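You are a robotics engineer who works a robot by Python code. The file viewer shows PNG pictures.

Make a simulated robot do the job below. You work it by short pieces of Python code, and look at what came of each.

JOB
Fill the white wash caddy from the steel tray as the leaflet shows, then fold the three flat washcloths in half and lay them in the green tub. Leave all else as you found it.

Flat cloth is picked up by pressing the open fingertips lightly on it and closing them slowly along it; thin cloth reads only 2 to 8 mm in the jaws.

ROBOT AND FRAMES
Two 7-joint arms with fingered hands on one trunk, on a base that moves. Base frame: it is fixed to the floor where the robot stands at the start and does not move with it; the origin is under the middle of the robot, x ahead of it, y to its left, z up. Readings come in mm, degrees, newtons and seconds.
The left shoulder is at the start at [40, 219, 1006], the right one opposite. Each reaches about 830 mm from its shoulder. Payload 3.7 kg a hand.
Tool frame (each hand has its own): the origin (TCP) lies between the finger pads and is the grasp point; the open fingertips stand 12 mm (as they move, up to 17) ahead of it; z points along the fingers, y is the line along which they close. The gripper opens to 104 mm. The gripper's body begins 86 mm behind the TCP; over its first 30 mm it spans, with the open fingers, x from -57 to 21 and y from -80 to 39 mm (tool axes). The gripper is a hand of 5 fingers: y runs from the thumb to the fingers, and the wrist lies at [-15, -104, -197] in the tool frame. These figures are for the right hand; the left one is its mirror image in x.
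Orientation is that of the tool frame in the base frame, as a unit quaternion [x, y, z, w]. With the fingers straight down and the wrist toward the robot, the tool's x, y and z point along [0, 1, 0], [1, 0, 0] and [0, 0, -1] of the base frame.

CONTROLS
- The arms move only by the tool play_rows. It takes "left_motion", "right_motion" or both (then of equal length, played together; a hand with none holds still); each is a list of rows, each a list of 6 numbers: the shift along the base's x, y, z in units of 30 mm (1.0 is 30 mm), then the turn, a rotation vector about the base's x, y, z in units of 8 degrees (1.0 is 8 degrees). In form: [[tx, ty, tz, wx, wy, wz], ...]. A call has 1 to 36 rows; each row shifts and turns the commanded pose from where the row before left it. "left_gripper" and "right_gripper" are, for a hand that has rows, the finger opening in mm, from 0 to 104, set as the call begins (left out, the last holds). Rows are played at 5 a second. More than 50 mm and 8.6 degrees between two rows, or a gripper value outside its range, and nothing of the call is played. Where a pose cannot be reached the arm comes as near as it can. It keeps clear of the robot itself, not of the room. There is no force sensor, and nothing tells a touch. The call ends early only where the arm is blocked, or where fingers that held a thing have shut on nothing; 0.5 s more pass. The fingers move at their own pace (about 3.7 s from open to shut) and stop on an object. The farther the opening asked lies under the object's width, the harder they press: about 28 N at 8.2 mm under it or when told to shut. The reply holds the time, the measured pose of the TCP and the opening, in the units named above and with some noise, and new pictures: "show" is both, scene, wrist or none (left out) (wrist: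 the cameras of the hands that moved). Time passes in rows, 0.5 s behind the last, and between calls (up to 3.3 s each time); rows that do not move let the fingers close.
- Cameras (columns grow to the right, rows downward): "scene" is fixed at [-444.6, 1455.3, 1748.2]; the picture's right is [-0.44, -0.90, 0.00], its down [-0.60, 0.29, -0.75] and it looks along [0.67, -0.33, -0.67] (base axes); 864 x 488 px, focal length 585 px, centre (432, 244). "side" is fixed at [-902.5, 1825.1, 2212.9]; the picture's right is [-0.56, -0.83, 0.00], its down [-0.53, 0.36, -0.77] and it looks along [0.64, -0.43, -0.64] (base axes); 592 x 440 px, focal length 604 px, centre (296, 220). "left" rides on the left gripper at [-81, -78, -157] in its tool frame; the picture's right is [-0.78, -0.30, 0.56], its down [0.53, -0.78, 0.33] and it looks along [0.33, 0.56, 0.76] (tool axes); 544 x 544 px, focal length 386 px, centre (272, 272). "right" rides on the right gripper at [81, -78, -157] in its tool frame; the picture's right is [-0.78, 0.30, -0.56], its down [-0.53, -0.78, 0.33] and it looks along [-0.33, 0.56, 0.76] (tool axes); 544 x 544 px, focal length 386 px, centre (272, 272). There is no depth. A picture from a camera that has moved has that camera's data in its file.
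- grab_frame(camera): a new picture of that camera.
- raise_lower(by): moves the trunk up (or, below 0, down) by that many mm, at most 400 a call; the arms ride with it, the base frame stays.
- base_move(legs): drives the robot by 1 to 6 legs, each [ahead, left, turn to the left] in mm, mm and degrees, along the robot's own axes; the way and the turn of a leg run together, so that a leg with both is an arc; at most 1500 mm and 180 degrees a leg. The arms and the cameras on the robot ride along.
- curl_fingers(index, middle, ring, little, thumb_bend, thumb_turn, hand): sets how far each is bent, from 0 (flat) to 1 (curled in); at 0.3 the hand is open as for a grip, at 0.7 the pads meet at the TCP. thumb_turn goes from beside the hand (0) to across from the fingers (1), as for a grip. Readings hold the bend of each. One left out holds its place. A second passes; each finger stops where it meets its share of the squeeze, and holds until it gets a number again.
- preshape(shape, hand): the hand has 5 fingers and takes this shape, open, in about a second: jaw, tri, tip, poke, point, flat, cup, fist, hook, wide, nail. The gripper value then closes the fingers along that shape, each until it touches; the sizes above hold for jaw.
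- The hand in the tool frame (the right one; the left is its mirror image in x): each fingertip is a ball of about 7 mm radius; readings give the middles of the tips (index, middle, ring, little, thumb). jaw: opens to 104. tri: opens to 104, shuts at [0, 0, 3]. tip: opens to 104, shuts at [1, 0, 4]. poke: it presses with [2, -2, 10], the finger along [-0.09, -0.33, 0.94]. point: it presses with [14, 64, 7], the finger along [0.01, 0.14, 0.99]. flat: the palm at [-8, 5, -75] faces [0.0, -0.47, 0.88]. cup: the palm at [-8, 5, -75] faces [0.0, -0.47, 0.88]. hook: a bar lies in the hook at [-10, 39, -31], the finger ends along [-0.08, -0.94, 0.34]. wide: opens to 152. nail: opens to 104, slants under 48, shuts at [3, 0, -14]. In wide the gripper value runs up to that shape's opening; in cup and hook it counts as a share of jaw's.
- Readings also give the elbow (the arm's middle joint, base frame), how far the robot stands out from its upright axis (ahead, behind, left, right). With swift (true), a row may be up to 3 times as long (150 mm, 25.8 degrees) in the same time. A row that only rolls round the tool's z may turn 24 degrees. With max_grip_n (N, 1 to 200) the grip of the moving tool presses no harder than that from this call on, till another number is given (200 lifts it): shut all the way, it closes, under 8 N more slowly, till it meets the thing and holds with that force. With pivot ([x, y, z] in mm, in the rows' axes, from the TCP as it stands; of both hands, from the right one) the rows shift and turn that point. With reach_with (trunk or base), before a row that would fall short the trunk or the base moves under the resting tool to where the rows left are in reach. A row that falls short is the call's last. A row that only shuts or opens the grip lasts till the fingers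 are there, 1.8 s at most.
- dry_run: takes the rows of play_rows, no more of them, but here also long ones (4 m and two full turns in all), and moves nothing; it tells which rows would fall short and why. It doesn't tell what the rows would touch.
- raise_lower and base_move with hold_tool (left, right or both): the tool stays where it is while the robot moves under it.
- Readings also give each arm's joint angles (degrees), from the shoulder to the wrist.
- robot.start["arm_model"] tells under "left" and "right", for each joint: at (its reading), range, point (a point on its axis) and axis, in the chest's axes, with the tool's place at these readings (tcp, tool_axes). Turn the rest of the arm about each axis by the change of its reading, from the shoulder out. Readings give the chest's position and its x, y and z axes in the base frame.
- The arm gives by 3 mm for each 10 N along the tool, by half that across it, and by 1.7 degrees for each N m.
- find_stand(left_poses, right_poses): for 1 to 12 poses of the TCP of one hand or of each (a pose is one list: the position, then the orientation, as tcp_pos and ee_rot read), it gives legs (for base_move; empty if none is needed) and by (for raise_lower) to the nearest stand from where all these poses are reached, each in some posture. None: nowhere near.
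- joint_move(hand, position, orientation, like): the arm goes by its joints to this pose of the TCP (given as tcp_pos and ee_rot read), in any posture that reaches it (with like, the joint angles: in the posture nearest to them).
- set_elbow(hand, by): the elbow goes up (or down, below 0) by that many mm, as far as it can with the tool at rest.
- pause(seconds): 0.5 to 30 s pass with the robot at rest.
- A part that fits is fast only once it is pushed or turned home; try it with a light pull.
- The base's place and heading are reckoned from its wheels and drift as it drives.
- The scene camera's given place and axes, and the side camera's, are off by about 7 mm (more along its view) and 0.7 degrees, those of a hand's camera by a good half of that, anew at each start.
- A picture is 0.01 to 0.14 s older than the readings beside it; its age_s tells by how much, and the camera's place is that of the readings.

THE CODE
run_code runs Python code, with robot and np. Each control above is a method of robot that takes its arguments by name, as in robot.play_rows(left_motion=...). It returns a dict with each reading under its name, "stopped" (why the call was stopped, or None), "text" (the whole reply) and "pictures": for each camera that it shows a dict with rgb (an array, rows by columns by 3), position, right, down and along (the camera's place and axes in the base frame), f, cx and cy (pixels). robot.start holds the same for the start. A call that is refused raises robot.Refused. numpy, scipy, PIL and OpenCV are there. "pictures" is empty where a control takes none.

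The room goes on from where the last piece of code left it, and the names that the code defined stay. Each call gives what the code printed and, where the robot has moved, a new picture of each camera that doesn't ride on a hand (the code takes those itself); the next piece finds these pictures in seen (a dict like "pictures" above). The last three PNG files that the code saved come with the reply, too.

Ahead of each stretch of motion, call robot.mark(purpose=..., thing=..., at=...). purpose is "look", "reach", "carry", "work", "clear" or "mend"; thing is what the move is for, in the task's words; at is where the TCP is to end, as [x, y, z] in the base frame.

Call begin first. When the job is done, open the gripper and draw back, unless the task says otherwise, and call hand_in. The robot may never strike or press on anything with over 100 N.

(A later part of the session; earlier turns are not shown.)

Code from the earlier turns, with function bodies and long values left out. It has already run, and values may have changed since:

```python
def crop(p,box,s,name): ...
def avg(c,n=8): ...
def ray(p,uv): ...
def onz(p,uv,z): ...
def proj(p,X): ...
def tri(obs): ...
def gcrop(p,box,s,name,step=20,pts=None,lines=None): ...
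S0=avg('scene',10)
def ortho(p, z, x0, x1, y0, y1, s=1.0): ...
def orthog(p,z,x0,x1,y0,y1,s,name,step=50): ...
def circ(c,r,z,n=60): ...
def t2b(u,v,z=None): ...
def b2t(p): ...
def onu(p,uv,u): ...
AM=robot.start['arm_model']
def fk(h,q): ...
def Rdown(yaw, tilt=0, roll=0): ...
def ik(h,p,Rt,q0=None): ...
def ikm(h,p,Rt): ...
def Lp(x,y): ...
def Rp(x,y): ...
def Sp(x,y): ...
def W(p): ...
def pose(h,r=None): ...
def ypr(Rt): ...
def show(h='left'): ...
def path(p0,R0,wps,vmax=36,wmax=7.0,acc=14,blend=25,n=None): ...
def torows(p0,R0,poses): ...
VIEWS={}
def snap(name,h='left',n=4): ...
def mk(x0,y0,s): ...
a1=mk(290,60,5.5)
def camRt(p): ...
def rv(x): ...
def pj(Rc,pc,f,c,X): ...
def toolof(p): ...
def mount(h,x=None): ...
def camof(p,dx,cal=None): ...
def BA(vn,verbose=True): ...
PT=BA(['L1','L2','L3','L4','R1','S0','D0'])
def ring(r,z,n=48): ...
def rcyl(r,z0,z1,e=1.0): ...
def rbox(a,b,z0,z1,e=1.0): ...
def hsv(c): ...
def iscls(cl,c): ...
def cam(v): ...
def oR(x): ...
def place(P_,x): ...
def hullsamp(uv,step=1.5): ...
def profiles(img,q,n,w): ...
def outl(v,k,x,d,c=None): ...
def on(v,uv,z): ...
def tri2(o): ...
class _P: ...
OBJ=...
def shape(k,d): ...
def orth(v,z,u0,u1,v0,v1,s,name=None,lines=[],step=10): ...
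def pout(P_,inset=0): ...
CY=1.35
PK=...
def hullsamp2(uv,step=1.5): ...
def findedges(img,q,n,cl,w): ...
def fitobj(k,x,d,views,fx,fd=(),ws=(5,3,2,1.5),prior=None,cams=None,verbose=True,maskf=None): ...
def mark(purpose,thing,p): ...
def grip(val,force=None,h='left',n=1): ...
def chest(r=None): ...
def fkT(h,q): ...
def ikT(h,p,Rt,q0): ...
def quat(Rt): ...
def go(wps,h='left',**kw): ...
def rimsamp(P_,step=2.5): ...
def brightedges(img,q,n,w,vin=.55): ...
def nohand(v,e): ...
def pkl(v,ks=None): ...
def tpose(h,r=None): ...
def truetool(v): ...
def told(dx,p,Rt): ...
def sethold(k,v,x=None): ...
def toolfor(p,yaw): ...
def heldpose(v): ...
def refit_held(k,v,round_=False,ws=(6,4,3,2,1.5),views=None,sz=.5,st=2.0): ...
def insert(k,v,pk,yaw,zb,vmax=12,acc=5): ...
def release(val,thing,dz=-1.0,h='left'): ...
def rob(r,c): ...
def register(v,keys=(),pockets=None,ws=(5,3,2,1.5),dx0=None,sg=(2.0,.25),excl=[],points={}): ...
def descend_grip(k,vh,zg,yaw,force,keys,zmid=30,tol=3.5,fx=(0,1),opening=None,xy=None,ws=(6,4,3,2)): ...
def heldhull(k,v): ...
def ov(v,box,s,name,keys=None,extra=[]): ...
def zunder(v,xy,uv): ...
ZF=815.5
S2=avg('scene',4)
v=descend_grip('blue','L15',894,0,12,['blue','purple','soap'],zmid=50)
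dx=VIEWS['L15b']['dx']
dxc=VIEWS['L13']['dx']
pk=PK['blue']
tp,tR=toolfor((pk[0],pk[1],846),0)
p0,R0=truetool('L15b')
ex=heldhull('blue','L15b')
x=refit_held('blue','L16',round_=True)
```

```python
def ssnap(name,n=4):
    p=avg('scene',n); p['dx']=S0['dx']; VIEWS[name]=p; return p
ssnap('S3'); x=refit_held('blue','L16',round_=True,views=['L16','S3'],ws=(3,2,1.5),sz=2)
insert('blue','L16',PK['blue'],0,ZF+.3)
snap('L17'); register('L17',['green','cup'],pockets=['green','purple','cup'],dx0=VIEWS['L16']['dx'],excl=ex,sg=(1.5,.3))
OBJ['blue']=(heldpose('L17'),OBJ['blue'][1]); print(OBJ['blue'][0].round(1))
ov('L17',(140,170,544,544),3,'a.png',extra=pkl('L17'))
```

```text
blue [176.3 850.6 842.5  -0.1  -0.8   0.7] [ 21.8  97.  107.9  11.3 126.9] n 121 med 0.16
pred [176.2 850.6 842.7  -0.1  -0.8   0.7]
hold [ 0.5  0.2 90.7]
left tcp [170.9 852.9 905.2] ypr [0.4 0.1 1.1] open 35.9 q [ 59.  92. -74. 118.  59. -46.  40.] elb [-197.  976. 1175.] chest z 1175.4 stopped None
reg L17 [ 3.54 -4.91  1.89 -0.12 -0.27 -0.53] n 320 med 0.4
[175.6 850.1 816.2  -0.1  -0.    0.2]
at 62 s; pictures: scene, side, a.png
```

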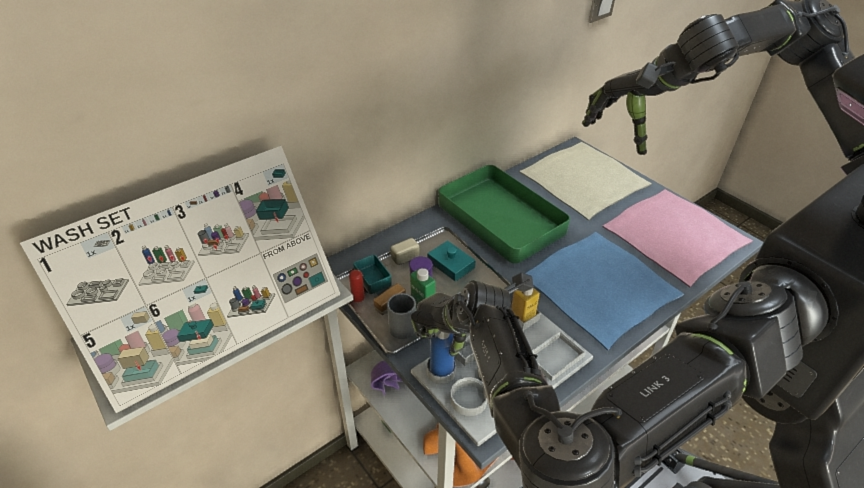

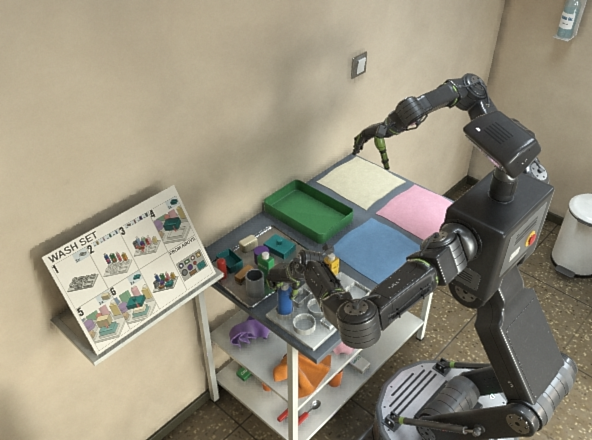

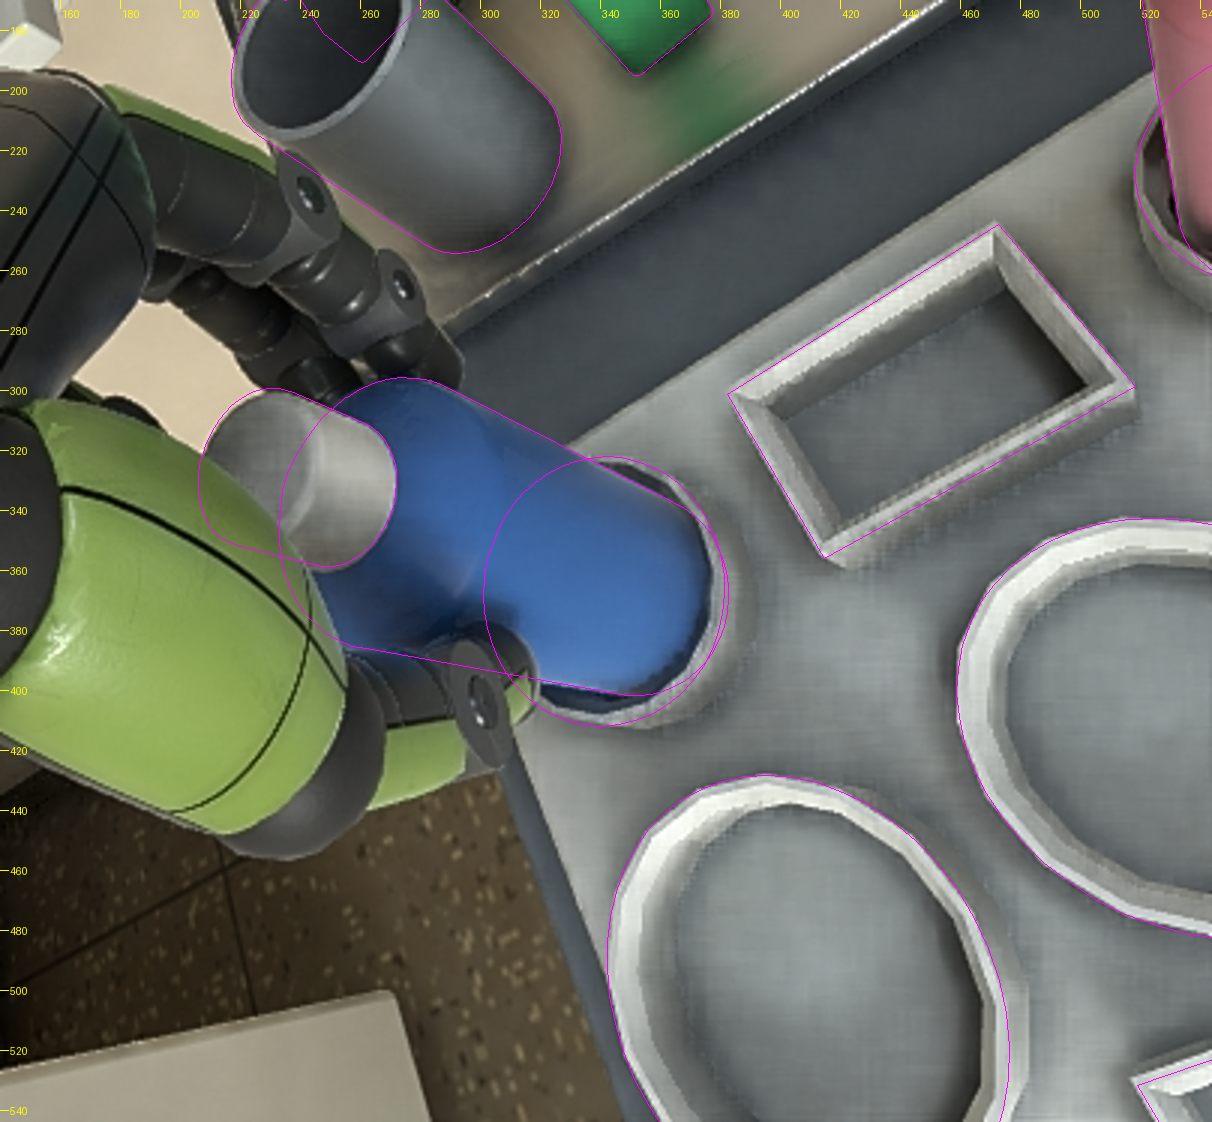

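```python
release(62,'blue bottle',dz=-0.5)
OBJ['blue']=(np.array([175,850.6,816,0,0,0]),OBJ['blue'][1])
dx=VIEWS['L15']['dx']; p0,R0=tpose('left'); x=OBJ['green'][0]
mark('reach','green bottle',(x[0],x[1],898))
go([(p0+[0,0,72],R0),told(dx,(x[0]-20,x[1]+5,975),Rdown(-75)),told(dx,(x[0]-3,x[1],950),Rdown(-85.4))],grip=None,blend=20)
snap('L18'); register('L18',['green','cup','purple','soap','box'],dx0=dx,sg=(3,.4),ws=(8,5,3,2,1.5))
OBJ['green']=fitobj('green',*OBJ['green'],['L18'],[0,1,3],ws=(6,4,3,2))
ov('L18',(0,0,544,544),2,'a.png',extra=pkl('L18'))
```

```text
left tcp [170.4 853.3 904. ] ypr [0.4 0.  1.2] open 63.8 q [ 58.  92. -74. 118.  58. -46.  40.] elb [-197.  976. 1175.] chest z 1175.4 stopped None
left tcp [321.4 784.8 947.2] ypr [-85.    0.2  -0.5] open 63.8 q [ 77.  42. -65.  42. 108. -92. -85.] elb [  34.  858. 1132.] chest z 1176.7 stopped None
reg L18 [ 3.38 -3.66  2.73 -0.11 -0.7  -0.63] n 303 med 0.35
green [325.6 781.8 806.8   5.2   0.    0. ] [ 48.1  26.6  98.   10.9 112.4   2. ] n 175 med 0.23
at 67 s; pictures: scene, side, a.png
```

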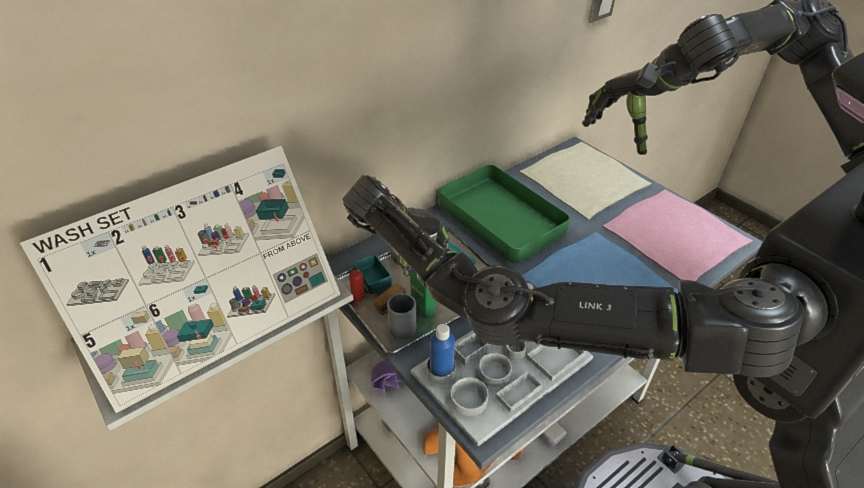

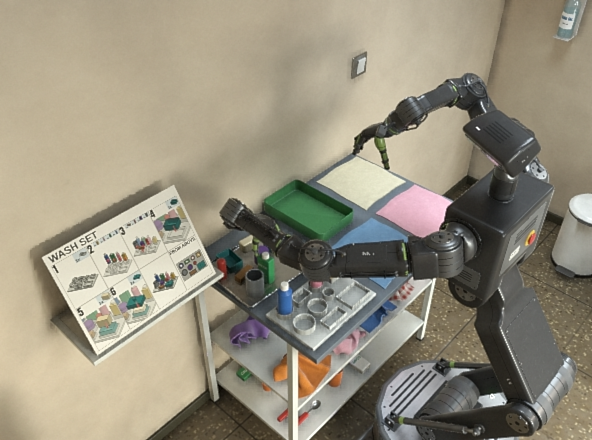

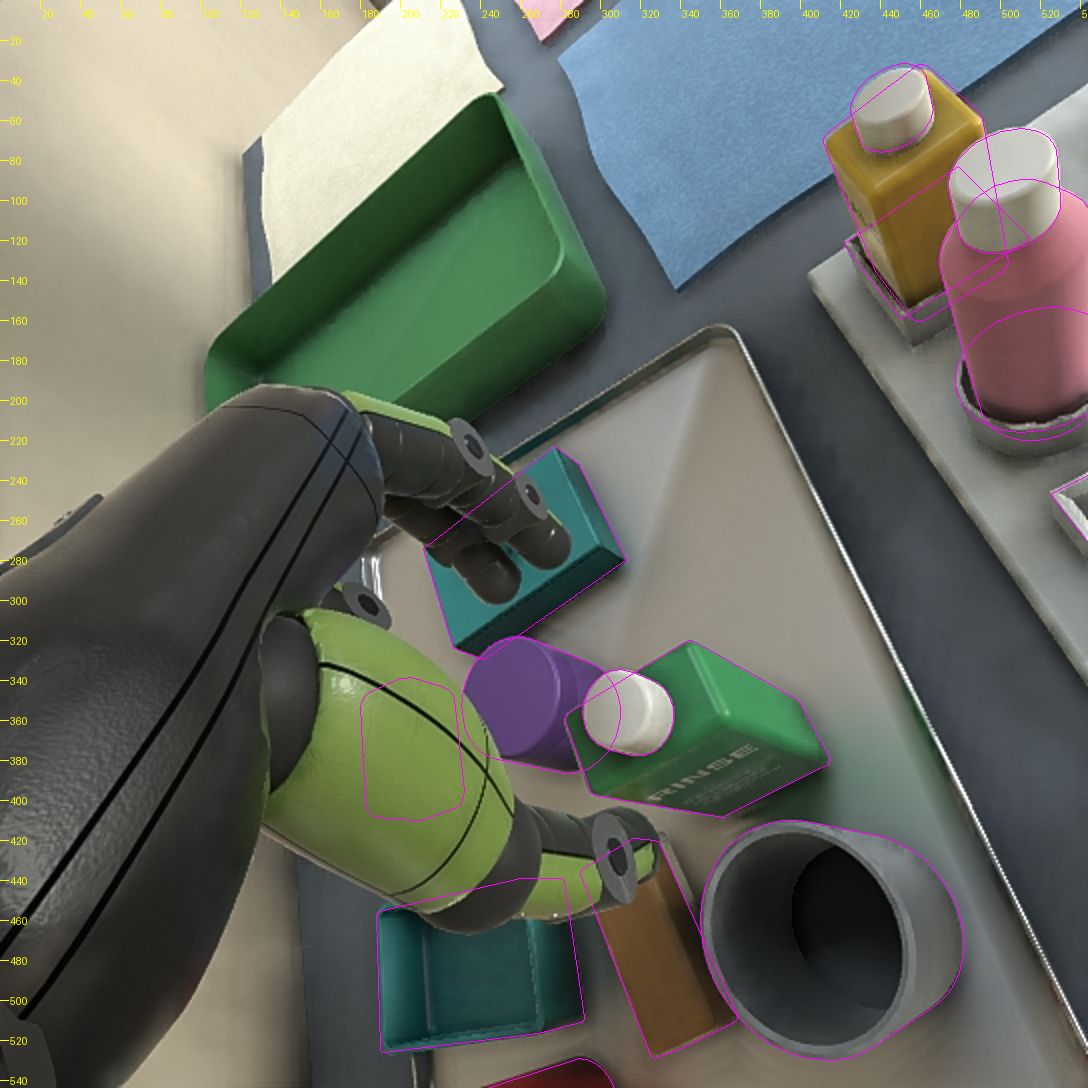

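```python
v=descend_grip('green','L18',898,-85,10,['green','cup','pink','talc','purple'],zmid=30,fx=(0,1,3),opening=44)
ov(v,(180,200,544,544),3,'a.png')
```

```text
left tcp [323.1 785.1 895.4] ypr [-84.4  -0.4  -0.6] open 42.9 q [ 73.  40. -64.  39. 107. -88. -89.] elb [  36.  849. 1110.] chest z 1176.7 stopped None
reg L18a [ 3.94 -3.99  2.66  0.02 -0.68 -0.56] n 221 med 0.24
green [325.6 781.8 806.8   4.8   0.    0. ] [ 48.1  26.6  98.   10.9 112.4   2. ] n 153 med 0.24
in tool [-1.1 -0.8  0. ]
left tcp [322.7 785.3 895.1] ypr [-84.4  -0.4  -0.6] open 20.0 q [ 73.  40. -64.  39. 107. -88. -89.] elb [  36.  849. 1110.] chest z 1176.7 stopped None
[[-8.8, 16.7, 4.3], [8.5, 17.9, 3.3], [25.1, -7.2, -61.6], [35.8, -8.1, -67.2], [0.3, -20.8, 2.9]]
green [325.3 783.3 806.8   3.6   0.    0. ] [ 48.1  26.6  98.   10.9 112.4   2. ] n 148 med 0.25
hold [-0.7 -1.3 90.9]
at 71 s; pictures: scene, side, a.png
```

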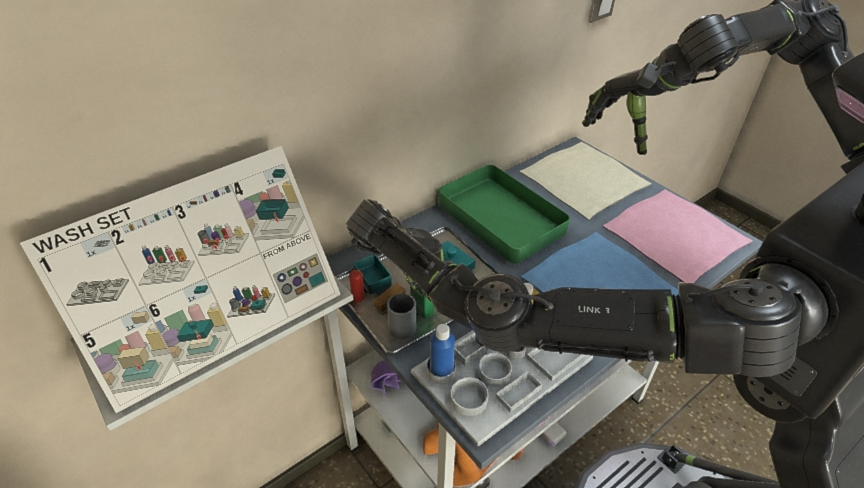

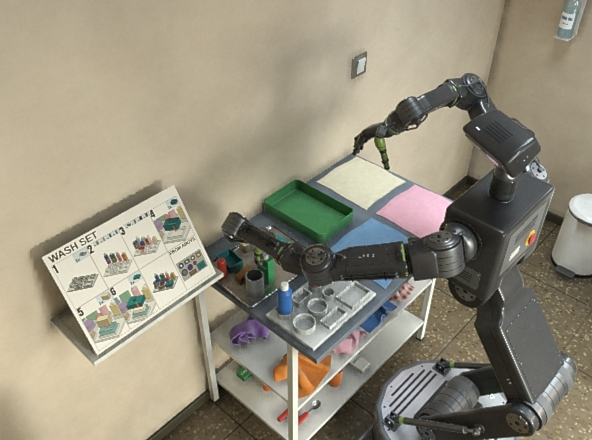

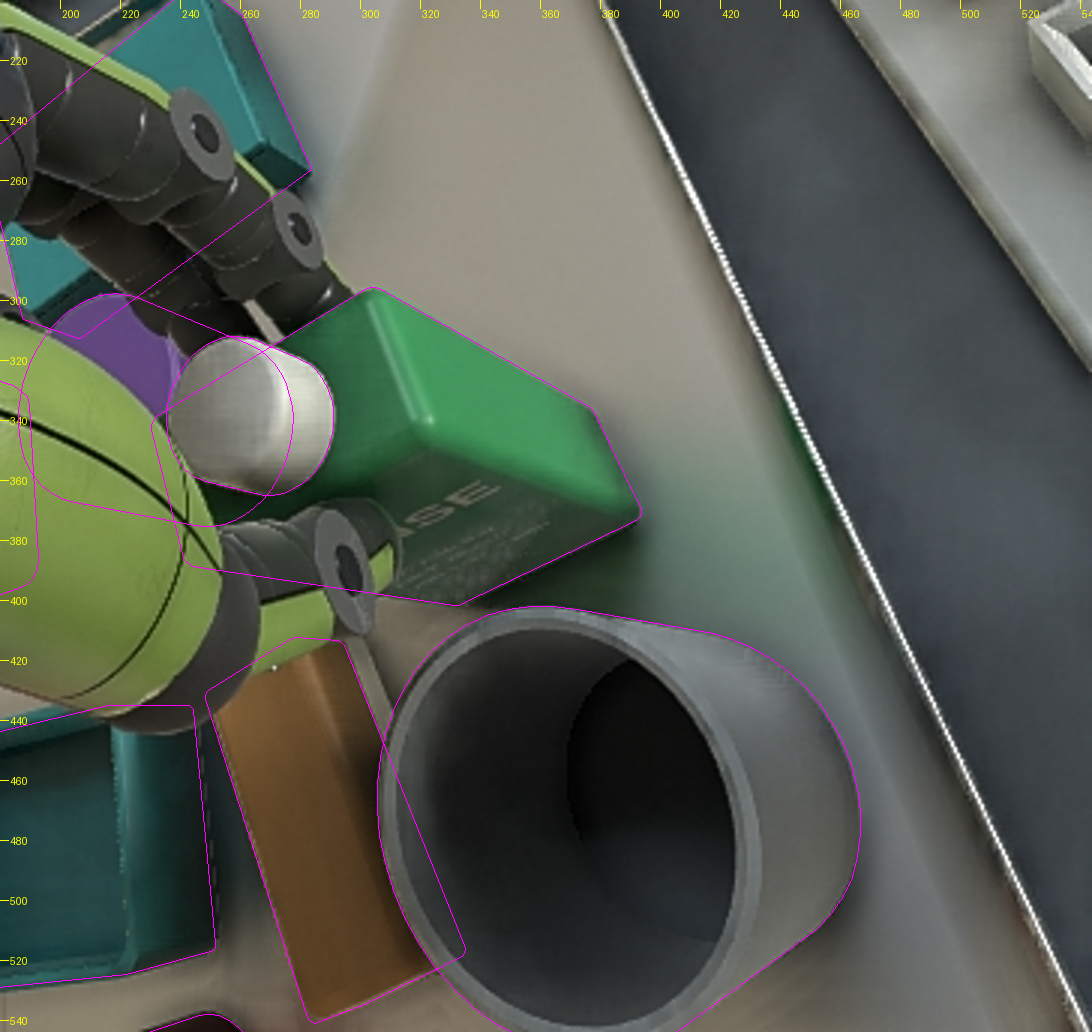

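```python
dx=VIEWS['L18b']['dx']; dxc=(VIEWS['L13']['dx']+VIEWS['L16']['dx'])/2
pk=PK['green']; tp,tR=toolfor((pk[0],pk[1],846),90+CY); p0,R0=truetool('L18b')
mark('carry','green bottle',tp-[0,0,30])
go([told(dx,p0+[-2,-4,52],R0),told(dxc,(236,774,952),tR),told(dxc,tp+[4,0,9],tR),told(dxc,tp,tR)],vmax=28,wmax=7.5,acc=9,blend=16)
snap('L19'); ex=heldhull('green','L18b'); register('L19',['cup','purple'],pockets=['green','purple','cup','red','brush'],dx0=dxc,excl=ex,sg=(2,.3))
x=refit_held('green','L19',sz=1.5)
ov('L19',(140,100,544,544),3,'a.png',extra=pkl('L19'))
```

```text
left tcp [178.3 781.4 934.5] ypr [ 2.9 -0.8 -0.1] open 19.8 q [ 64.  83. -71. 126.  55. -62.  54.] elb [-155.  971. 1158.] chest z 1176.5 stopped None
reg L19 [ 2.16 -4.32  2.47 -0.12 -0.28 -0.46] n 211 med 0.25
green [177.6 777.  846.3  91.3   0.7  -1. ] [ 48.1  26.6  98.   10.9 112.4   2. ] n 127 med 0.02
pred [178.5 776.  846.1  91.1   0.1   0.3]
hold [ 0.3 -2.2 90.7]
at 75 s; pictures: scene, side, a.png
```

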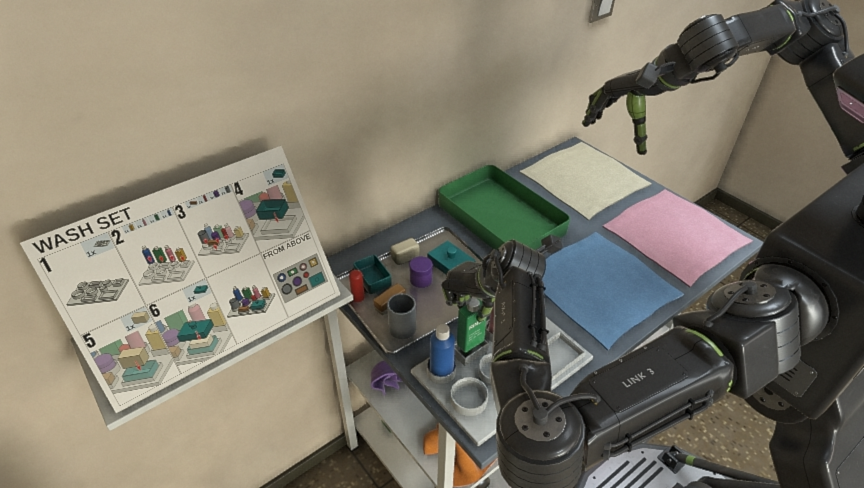

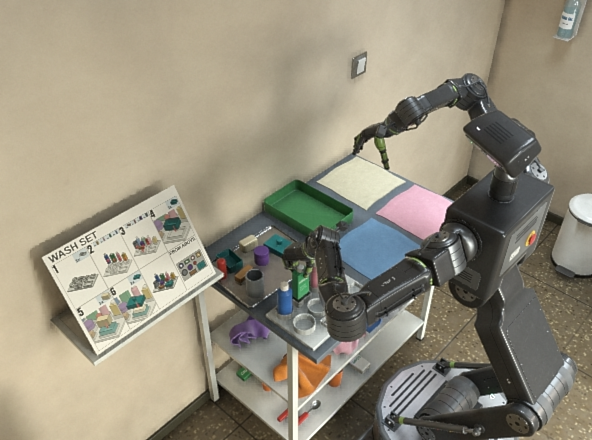

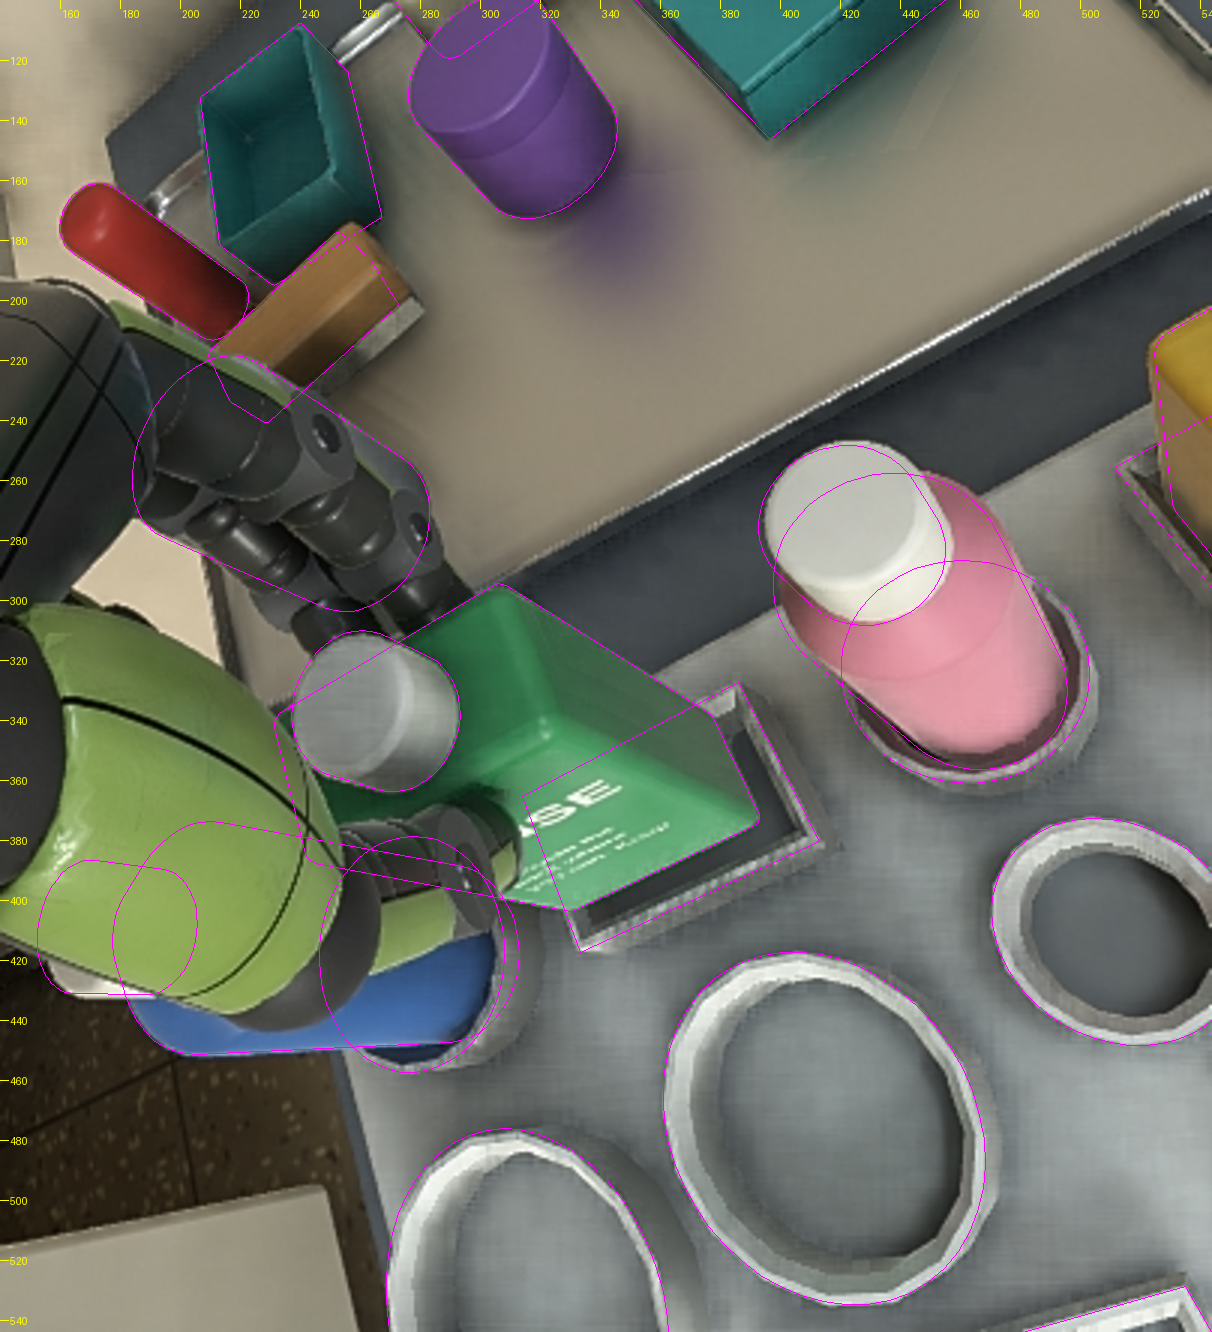

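```python
insert('green','L19',PK['green'],90+CY,ZF+.5)
snap('L20'); register('L20',['purple'],pockets=['green','purple','cup','red'],dx0=VIEWS['L19']['dx'],excl=ex,sg=(1.5,.3))
OBJ['green']=(heldpose('L20'),OBJ['green'][1]); print(OBJ['green'][0].round(1))
ov('L20',(140,170,544,544),3,'a.png',extra=pkl('L20'))
OBJ['brush']=fitobj('brush',[379.5,828.5,806,8.7,0,0],[26.6,68,12.3,32.7],['L1','L2','L15','L16','L18','L18b','L19','S0'],[0,1,3],range(4),ws=(4,3,2,1.5),maskf=nohand)
ov('L18b',(220,380,400,544),6,'b.png'); ov('L19',(150,90,360,260),6,'c.png')
```

```text
left tcp [177.9 783.  904.8] ypr [ 3.3  0.  -0.6] open 20.0 q [ 60.  83. -73. 125.  49. -57.  57.] elb [-157.  971. 1153.] chest z 1176.5 stopped None
reg L20 [ 2.43 -4.83  2.55 -0.13 -0.36 -0.46] n 191 med 0.26
[178.9 777.3 816.6  91.7  -0.2  -0.4]
brush [381.4 828.3 806.    8.9   0.    0. ] [23.9 67.6  9.4 32.7] n 447 med 0.25
at 76 s; pictures: scene, side, a.png, b.png, c.png
```

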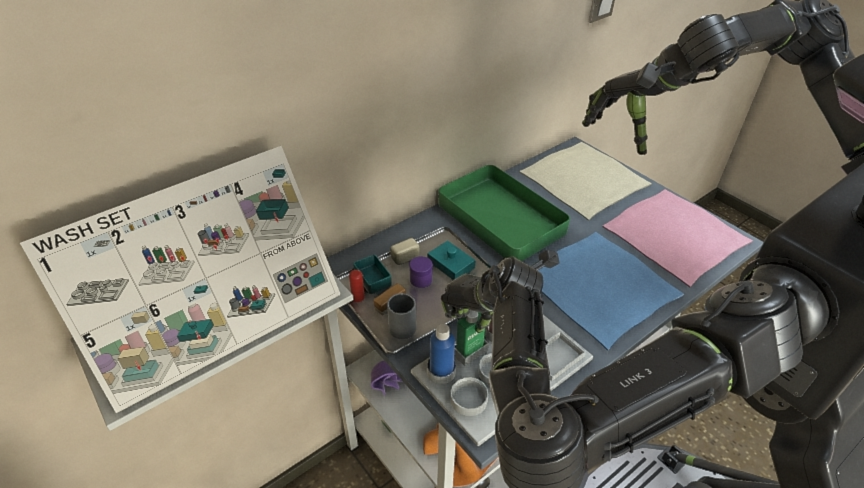

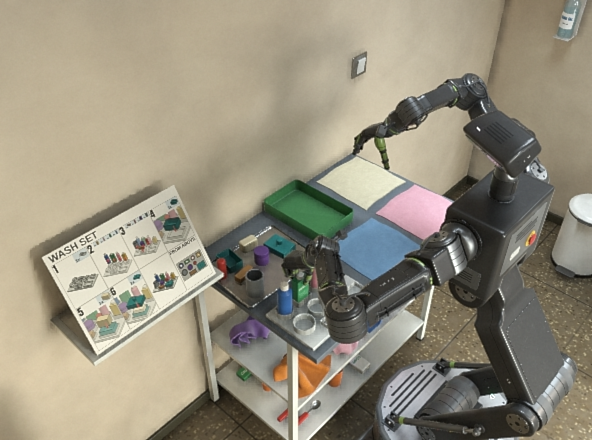

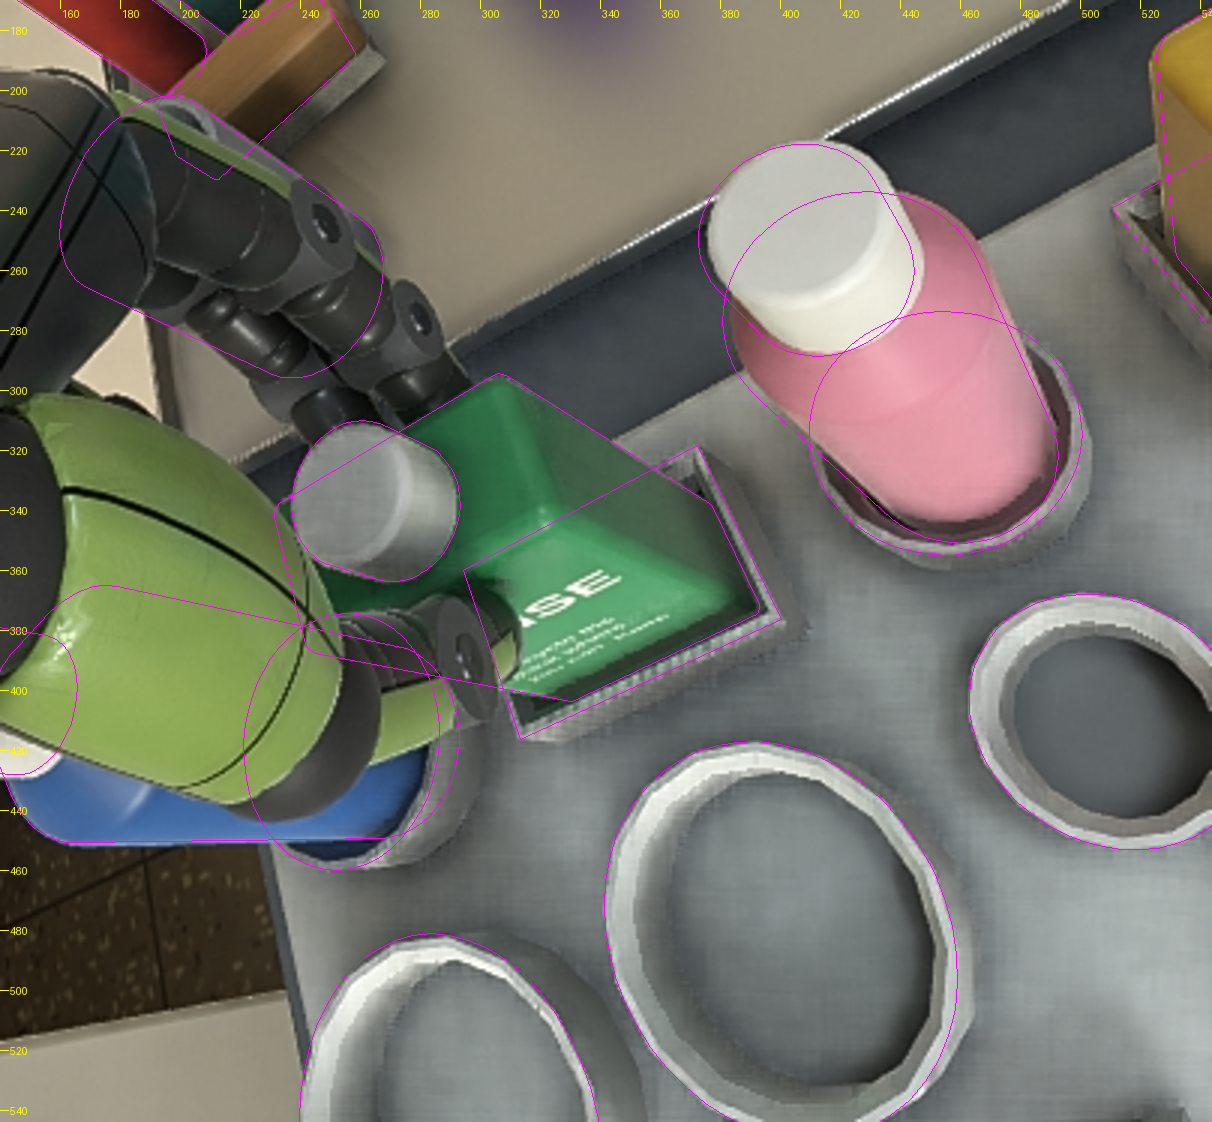

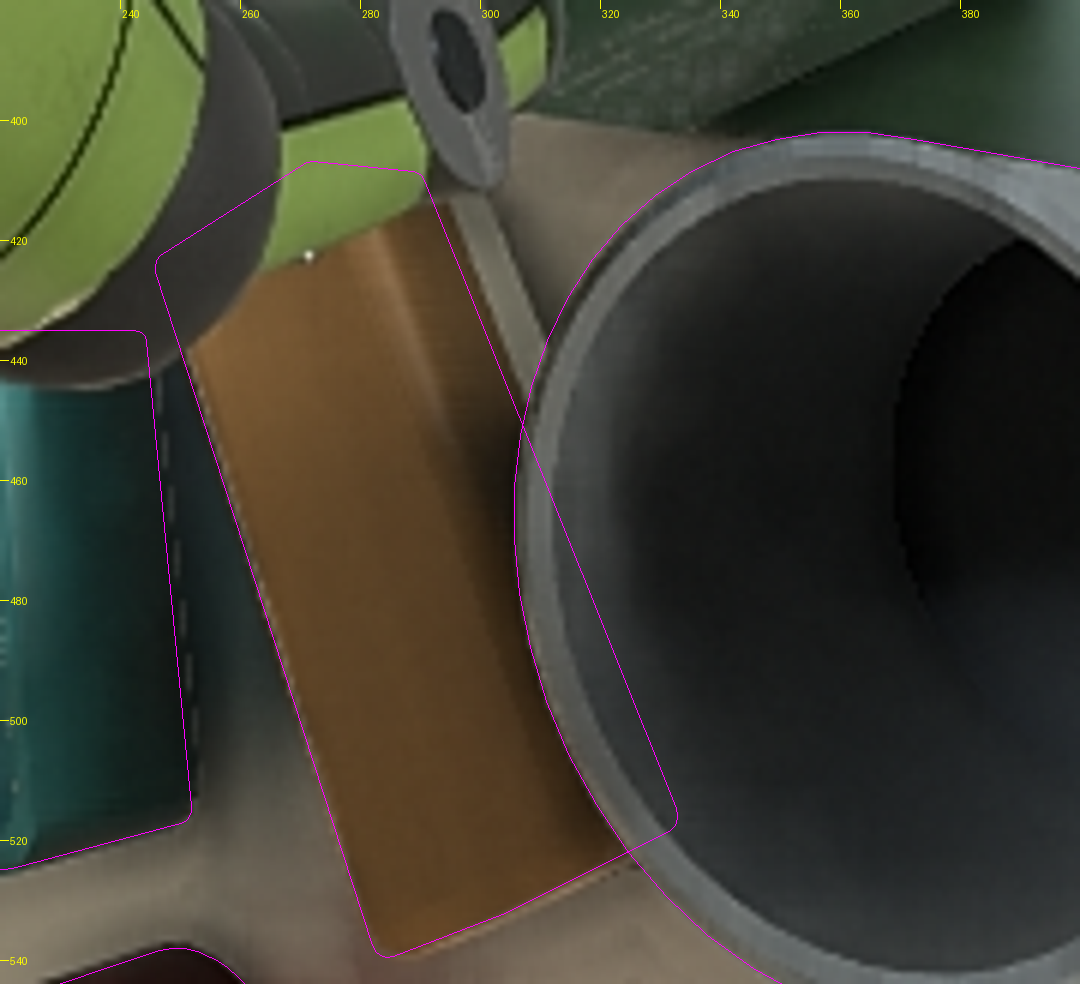

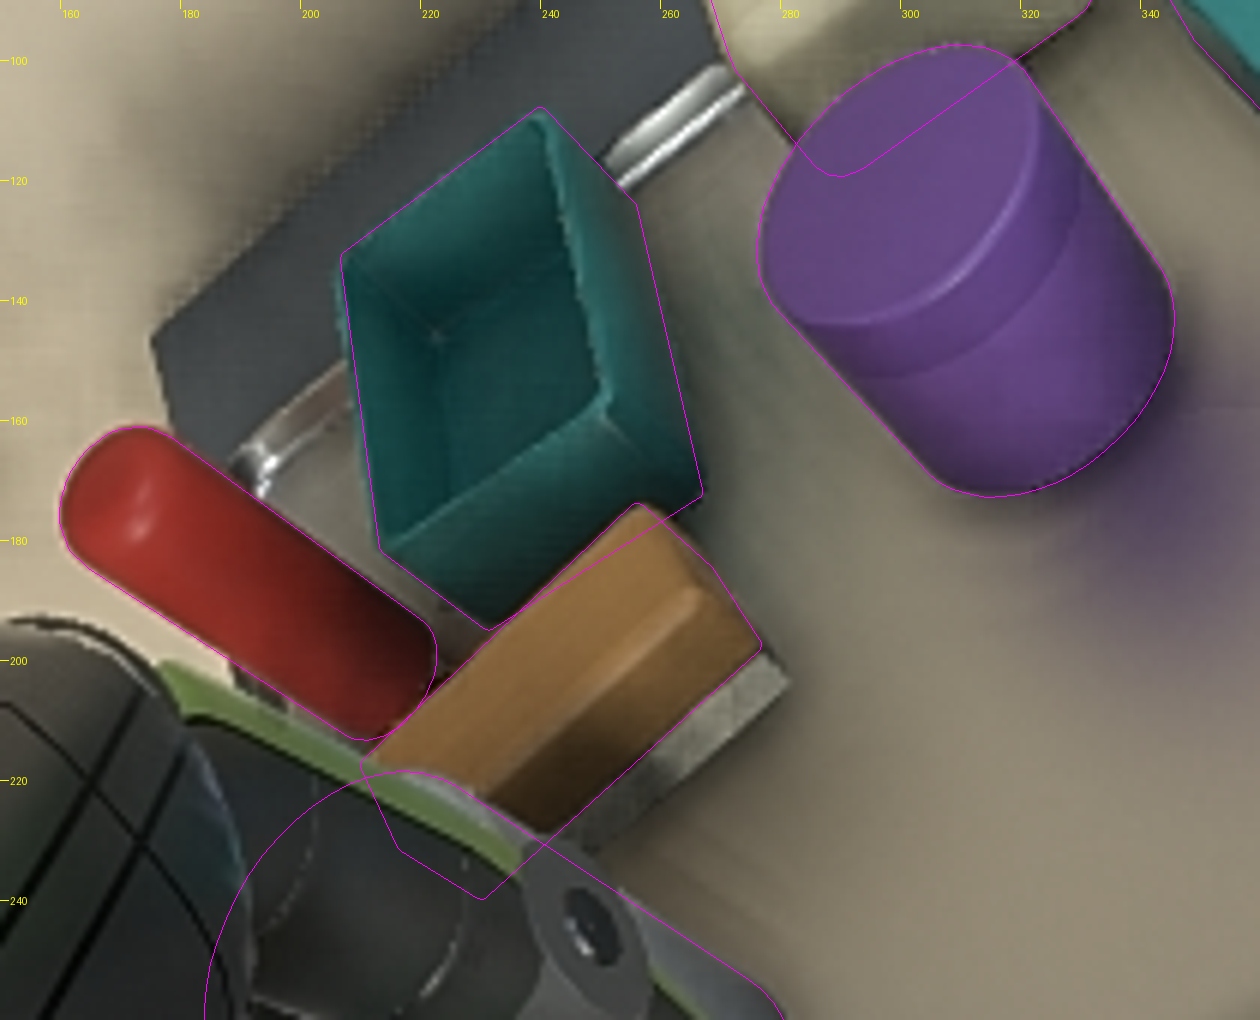

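```python
OBJ['green']=(np.array([178.4,777,816.3,91.4,0,0]),OBJ['green'][1]); OBJ['pink'][0][1]=704.2
LF={'shelfFR':[('L1',a1(90,1020)),('S0',(10+1366/4,135+642/4))],'leafBR':[('L1',(291,245.5)),('S0',(10+1320/4,135+636/4))],'leafTR':[('L1',(147.5,84.5)),('L2',(40.5,82)),('S0',(10+1086/4,135+44/4))],'shelfBR':[('L1',(262,159)),('L2',(206,167))]}
for k,o in LF.items(): X=tri2(o); PT[k]=X; print(k,X.round(1),[(pj(*cam(v),X)-uv).round(1) for v,uv in o])
def handspheres(w):
    f=(w-20)/50; sp=[]
    def cap(a,b,ra,rb,n=5):
        for t in np.linspace(0,1,n): sp.append(list(np.array(a)*(1-t)+np.array(b)*t)+[ra*(1-t)+rb*t])
    for x in(-8.5,8.7):
        T=(x,w/2+7,4);D=(x,28+20*f,-6-3*f);Pp=(x,37+12*f,-29-6*f);M=(x,28,-72)
        cap(T,D,7.3,8.5,3);cap(D,Pp,8.5,9.5);cap(Pp,M,9.5,11)
    T=(0,-w/2-9,3);I=(0,-32-16*f,-19);M=(0,-40-9*f,-50);C=(-2,-42,-95)
    cap(T,I,8.5,10);cap(I,M,10,13);cap(M,C,14,20)
    cap((27,28,-72),(25,20,-42.5),10,9.5);cap((25,20,-42.5),(25,-3,-48),9.5,8.5);cap((25,-3,-48),(25,-7,-61),8.5,7,2)
    cap((45,22,-76),(40,15,-52),10,9);cap((40,15,-52),(36,-5,-55),9,8)
    for x in(-9,8,26,43): cap((x,24,-82),(x*.8,-55,-130),15,17)
    cap((15,-70,-150),(15,-104,-197),38,45); sp.append([-81,-78,-165,26])
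    return np.array(sp)
def sdf_obj(k,x,d,P_):
    q=(P_-x[:3])@oR(x); r=np.hypot(q[:,0],q[:,1]); z=q[:,2]
    def comb(a,b): return np.hypot(np.maximum(a,0),np.maximum(b,0))+np.minimum(np.maximum(a,b),0)
    cyl=lambda R_,h: comb(r-R_,z-h)
    box=lambda a,b,h: comb(comb(np.abs(q[:,0])-a/2,np.abs(q[:,1])-b/2),z-h)
    if k in('talc','green'): return np.minimum(box(*d[:3]),cyl(d[3],d[4]))
    if k in('pink','blue'): return np.minimum(np.minimum(cyl(d[0],d[1]),cyl((d[0]+d[3])/2,(d[1]+d[2])/2)),cyl(d[3],d[4]))
    if k in('cup','purple','red'): return cyl(d[0],d[1])
    if k=='brush': return box(d[0]+2,d[1],d[3])
    if k=='lid': return np.minimum(box(*d[:3]),cyl(10,d[2]+20))
    return box(*d[:3])
def clear(p,Rt,w,world,skip=(),pockets=True):
    sp=handspheres(w); C=sp[:,:3]@Rt.T+p; out={}
    for k,(x,d) in world.items():
        if k not in skip: out[k]=(sdf_obj(k,x,d,C)-sp[:,3]).min()
    if pockets:
        for k,P_ in PK.items():
            X,_=rimsamp(P_); out['p_'+k]=(np.linalg.norm(C[:,None]-X[None],axis=2).min(1)-sp[:,3]).min()
    a,b=PT['leafBR'],PT['leafTR']; X=np.vstack([np.linspace(a,b,60)+[0,o,0] for o in(0,10,20,30,50,80)])
    out['leaf']=(np.linalg.norm(C[:,None]-X[None],axis=2).min(1)-sp[:,3]).min()
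    a,b=PT['shelfFR'],PT['shelfBR']; X=np.vstack([np.linspace(a,b,40)+[0,o,0] for o in(0,10,20,30,50)])
    out['shelf']=(np.linalg.norm(C[:,None]-X[None],axis=2).min(1)-sp[:,3]).min()
    k=min(out,key=out.get); return k,round(float(out[k]),1)
def reach(p,Rt,dz=0,h='left'):
    best=None
    for q0 in ([70,45,-70,90,60,-65,20],[70,50,-75,120,30,-80,120],[75,40,-60,50,100,-80,-70]):
        q0=np.array(q0,float)
        if h=='right': q0=q0*np.array([1,1,1,1,-1,-1,-1])
        q,e=ikT(h,np.array(p,float)-[0,0,dz],Rt,q0); rg=np.array(AM[h]['range']); m=np.min(np.minimum(q-rg[:,0],rg[:,1]-q))
        if best is None or e-.01*m<best[0]: best=(e-.01*m,q.round(0),round(e,1),round(m))
    return best[1:]
WD=dict(OBJ)
def scan(k,p,w,yaws,world,tilt=0,roll=0,dz=0):
    for y in yaws: print(' ',k,p,y,clear(np.array(p,float),Rdown(y,tilt,roll),w,world,[k]),*reach(p,Rdown(y,tilt,roll),dz))
def put(k,yaw=0): WD[k]=(np.array([PK[k][0],PK[k][1],816,yaw,0,0]),OBJ[k][1])
scan('brush',(384,809,835),36,[8.9],WD); scan('brush',(53,746,845),34,[CY],WD); scan('brush',(53,746,845),34,[CY],WD,dz=45); put('brush',CY)
scan('purple',(400,733,850),64,[0,30,60],WD); scan('purple',(112.7,771.5,859.5),60,[-45,50,60,75,90],WD); put('purple')
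scan('cup',(311,844,875),70,[-45,-20,0],WD); scan('cup',(97.3,847.6,885),66,[-60,-45,-30,45],WD); put('cup')
scan('red',(437,873,871),42,[-20,0,20,45,70,90],WD); scan('red',(125.8,705.6,881),36,[-90,60,75,90],WD); put('red')
```

```text
shelfFR [374.5 917.5 895.6] [array([-0.6, -0.7]), array([0.4, 0.6])]
leafBR [383.4 937.4 905.9] [array([-0.3, -0.4]), array([0.2, 0.4])]
leafTR [ 530.7  939.9 1167.1] [array([-0.2, -0.2]), array([-0.1, -0.4]), array([0. , 0.4])]
shelfBR [599.2 925.2 896.2] [array([0. , 0.5]), array([-0.1, -0.6])]
  brush (384, 809, 835) 8.9 ('box', -1.8) [ 56.  45. -58.  68.  48. -54.  32.] 0.0 61
  brush (53, 746, 845) 1.35 ('p_purple', 3.2) [ 13.  92. -54. 144.  14. -53.  84.] 0.0 0
  brush (53, 746, 845) 1.35 ('p_purple', 3.2) [  7.  86. -55. 138.   6. -52.  85.] 0.0 6
  purple (400, 733, 850) 0 ('soap', 13.0) [ 60.  39. -61.  68.  49. -56.  28.] 0.0 59
  purple (400, 733, 850) 30 ('soap', 16.2) [ 66.  35. -72.  68.  36. -70.  68.] 0.0 45
  purple (400, 733, 850) 60 ('lid', 17.0) [ 73.  26. -83.  56.  41. -83.  95.] 0.0 32
  purple (112.7, 771.5, 859.5) -45 ('green', 0.7) [ 20.  91. -46. 119.  94. -32. -26.] 0.0 25
  purple (112.7, 771.5, 859.5) 50 ('green', 5.9) [ 57.  71. -83. 135.  32. -96. 116.] 0.0 9
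  purple (112.7, 771.5, 859.5) 60 ('green', 12.8) [  67.   68.  -92.  132.   38. -102.  127.] 0.0 12
  purple (112.7, 771.5, 859.5) 75 ('p_purple', 14.1) [  78.   62. -103.  128.   49. -105.  144.] 0.0 10
  purple (112.7, 771.5, 859.5) 90 ('p_cup', 13.7) [  85.   58. -110.  123.   61. -106.  158.] 0.0 9
  cup (311, 844, 875) -45 ('shelf', 59.6) [ 52.  55. -43.  64.  93. -67. -50.] 0.0 48
  cup (311, 844, 875) -20 ('shelf', 53.8) [ 48.  61. -47.  79.  78. -54. -12.] 0.0 61
  cup (311, 844, 875) 0 ('blue', 52.5) [ 52.  63. -56.  87.  60. -53.  23.] 0.0 57
  cup (97.3, 847.6, 885) -60 ('blue', 11.8) [  1. 102. -31. 105. -41.  41. 101.] 0.0 39
  cup (97.3, 847.6, 885) -45 ('purple', 15.8) [ 55.  99. -78. 111. 117. -38. -51.] 0.0 33
  cup (97.3, 847.6, 885) -30 ('blue', 6.4) [ 45. 103. -72. 118. 102. -27. -25.] 0.0 26
  cup (97.3, 847.6, 885) 45 ('blue', 14.3) [ 17.  91. -41. 135.  35. -78. 102.] 0.0 9
  red (437, 873, 871) -20 ('leaf', 5.9) [ 76.  28. -49.   8.  84. -56. -53.] 8.2 6
  red (437, 873, 871) 0 ('leaf', 10.4) [ 67.  34. -45.  33.  60. -53. -12.] 0.0 31
  red (437, 873, 871) 20 ('leaf', 11.2) [ 67.  36. -54.  41.  48. -55.  24.] 0.0 39
  red (437, 873, 871) 45 ('shelf', 3.2) [ 70.  31. -61.  38.  35. -64.  56.] 0.0 36
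  red (437, 873, 871) 70 ('shelf', -3.7) [ 78.  15. -65.   8.  31. -66.  72.] 4.4 6
  red (437, 873, 871) 90 ('shelf', -3.5) [ 79.  14. -81.   8.  45. -75.  91.] 30.1 6
  red (125.8, 705.6, 881) -90 ('pink', -2.9) [ 42.  70. -51. 108. 107. -69. -64.] 0.0 36
  red (125.8, 705.6, 881) 60 ('green', 10.5) [  88.   52. -110.  132.   51. -104.  142.] 0.0 11
  red (125.8, 705.6, 881) 75 ('purple', 12.3) [  93.   47. -116.  126.   63. -104.  157.] 0.0 11
  red (125.8, 705.6, 881) 90 ('purple', 12.3) [  97.   42. -119.  121.   75. -103.  169.] 0.0 3
at 76 s; pictures: none, as the robot has not moved
```

```python
WD=dict(OBJ); b=OBJ['brush'][0]
for off in(0,-6,-10,-14,-20):
  for tilt in(0,8):
    p=np.r_[b[:2]+off*np.array([-np.sin(np.radians(b[3])),np.cos(np.radians(b[3]))])-[.5,0],835.5]
    print(off,tilt,clear(p,Rdown(b[3],tilt),35,WD,['brush']),clear(p,Rdown(b[3],tilt),35,WD,['brush','cup']),clear(p,Rdown(b[3],tilt),35,WD,['brush','box']))
put('cup')
scan('brush',(52.3,765,845),33,[CY],WD,dz=30);put('brush',CY)
for y in(-135,-120,-60,-45,-35,45,52,60):
    print(y,[clear(np.array((112.7,771.5,860.)),Rdown(y,t,r_),58,WD,['purple']) for t,r_ in((0,0),(0,-10),(8,0),(0,10))])
```

```text
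0 0 ('cup', -5.6) ('box', 3.5) ('cup', -5.6)
0 8 ('cup', -10.3) ('box', 6.8) ('cup', -10.3)
-6 0 ('cup', -1.2) ('box', 2.0) ('cup', -1.2)
-6 8 ('cup', -5.1) ('box', 5.6) ('cup', -5.1)
-10 0 ('box', 1.0) ('box', 1.0) ('cup', 2.0)
-10 8 ('cup', -1.5) ('box', 4.8) ('cup', -1.5)
-14 0 ('box', 0.1) ('box', 0.1) ('cup', 5.4)
-14 8 ('cup', 2.1) ('box', 4.0) ('cup', 2.1)
-20 0 ('box', -1.2) ('box', -1.2) ('cup', 10.6)
-20 8 ('box', 3.0) ('box', 3.0) ('cup', 7.7)
  brush (52.3, 765, 845) 1.35 ('p_purple', 1.3) [ 10.  92. -57. 138.   8. -47.  87.] 0.0 6
-135 [('green', 5.1), ('green', -1.6), ('green', 1.4), ('brush', 9.7)]
-120 [('green', 11.2), ('green', 3.5), ('green', 7.2), ('cup', 7.9)]
-60 [('green', -2.8), ('green', -11.7), ('cup', -6.0), ('cup', 2.5)]
-45 [('green', 1.1), ('green', -7.6), ('cup', 5.2), ('green', 10.1)]
-35 [('green', 0.7), ('green', -2.6), ('green', 4.9), ('green', 4.9)]
45 [('green', 3.8), ('cup', 3.8), ('green', 7.5), ('green', -0.2)]
52 [('green', 7.3), ('cup', 4.5), ('p_purple', 9.2), ('green', 2.8)]
60 [('cup', 7.1), ('cup', 1.6), ('cup', 9.0), ('green', 7.4)]
at 76 s; pictures: none, as the robot has not moved
```

```python
release(42,'green bottle',dz=-0.7)
dx=VIEWS['L18']['dx']*.5+VIEWS['L15']['dx']*.5; p0,R0=tpose('left'); x=OBJ['cup'][0]
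mark('reach','grey cup',(x[0],x[1],875))
go([(p0+[0,0,58],R0),told(dx,(x[0]-30,x[1]-12,960),Rdown(-38)),told(dx,(x[0]-2,x[1],920),Rdown(-42))],grip=74,blend=20,vmax=30,acc=10)
snap('L21'); register('L21',['cup','purple','soap','box','red','brush'],dx0=dx,sg=(3,.4),ws=(8,5,3,2,1.5))
OBJ['cup']=fitobj('cup',*OBJ['cup'],['L21'],[0,1],ws=(4,3,2),maskf=nohand)
ov('L21',(0,0,544,544),2,'a.png',extra=pkl('L21'))
```

```text
left tcp [177.7 782.8 903. ] ypr [ 3.3 -0.1 -0.6] open 40.3 q [ 60.  83. -74. 125.  49. -57.  57.] elb [-156.  970. 1153.] chest z 1176.5 stopped None
left tcp [307.1 847.3 916.4] ypr [-41.7  -0.3  -0.3] open 76.8 q [ 69.  63. -68.  70. 105. -61. -43.] elb [ -56.  932. 1125.] chest z 1176.1 stopped None
reg L21 [ 3.79 -4.15  3.16 -0.14 -0.19 -0.57] n 216 med 0.25
cup [311.1 844.1 806.    0.    0.    0. ] [27.8 76.2] n 96 med 0.26
at 80 s; pictures: scene, side, a.png
```

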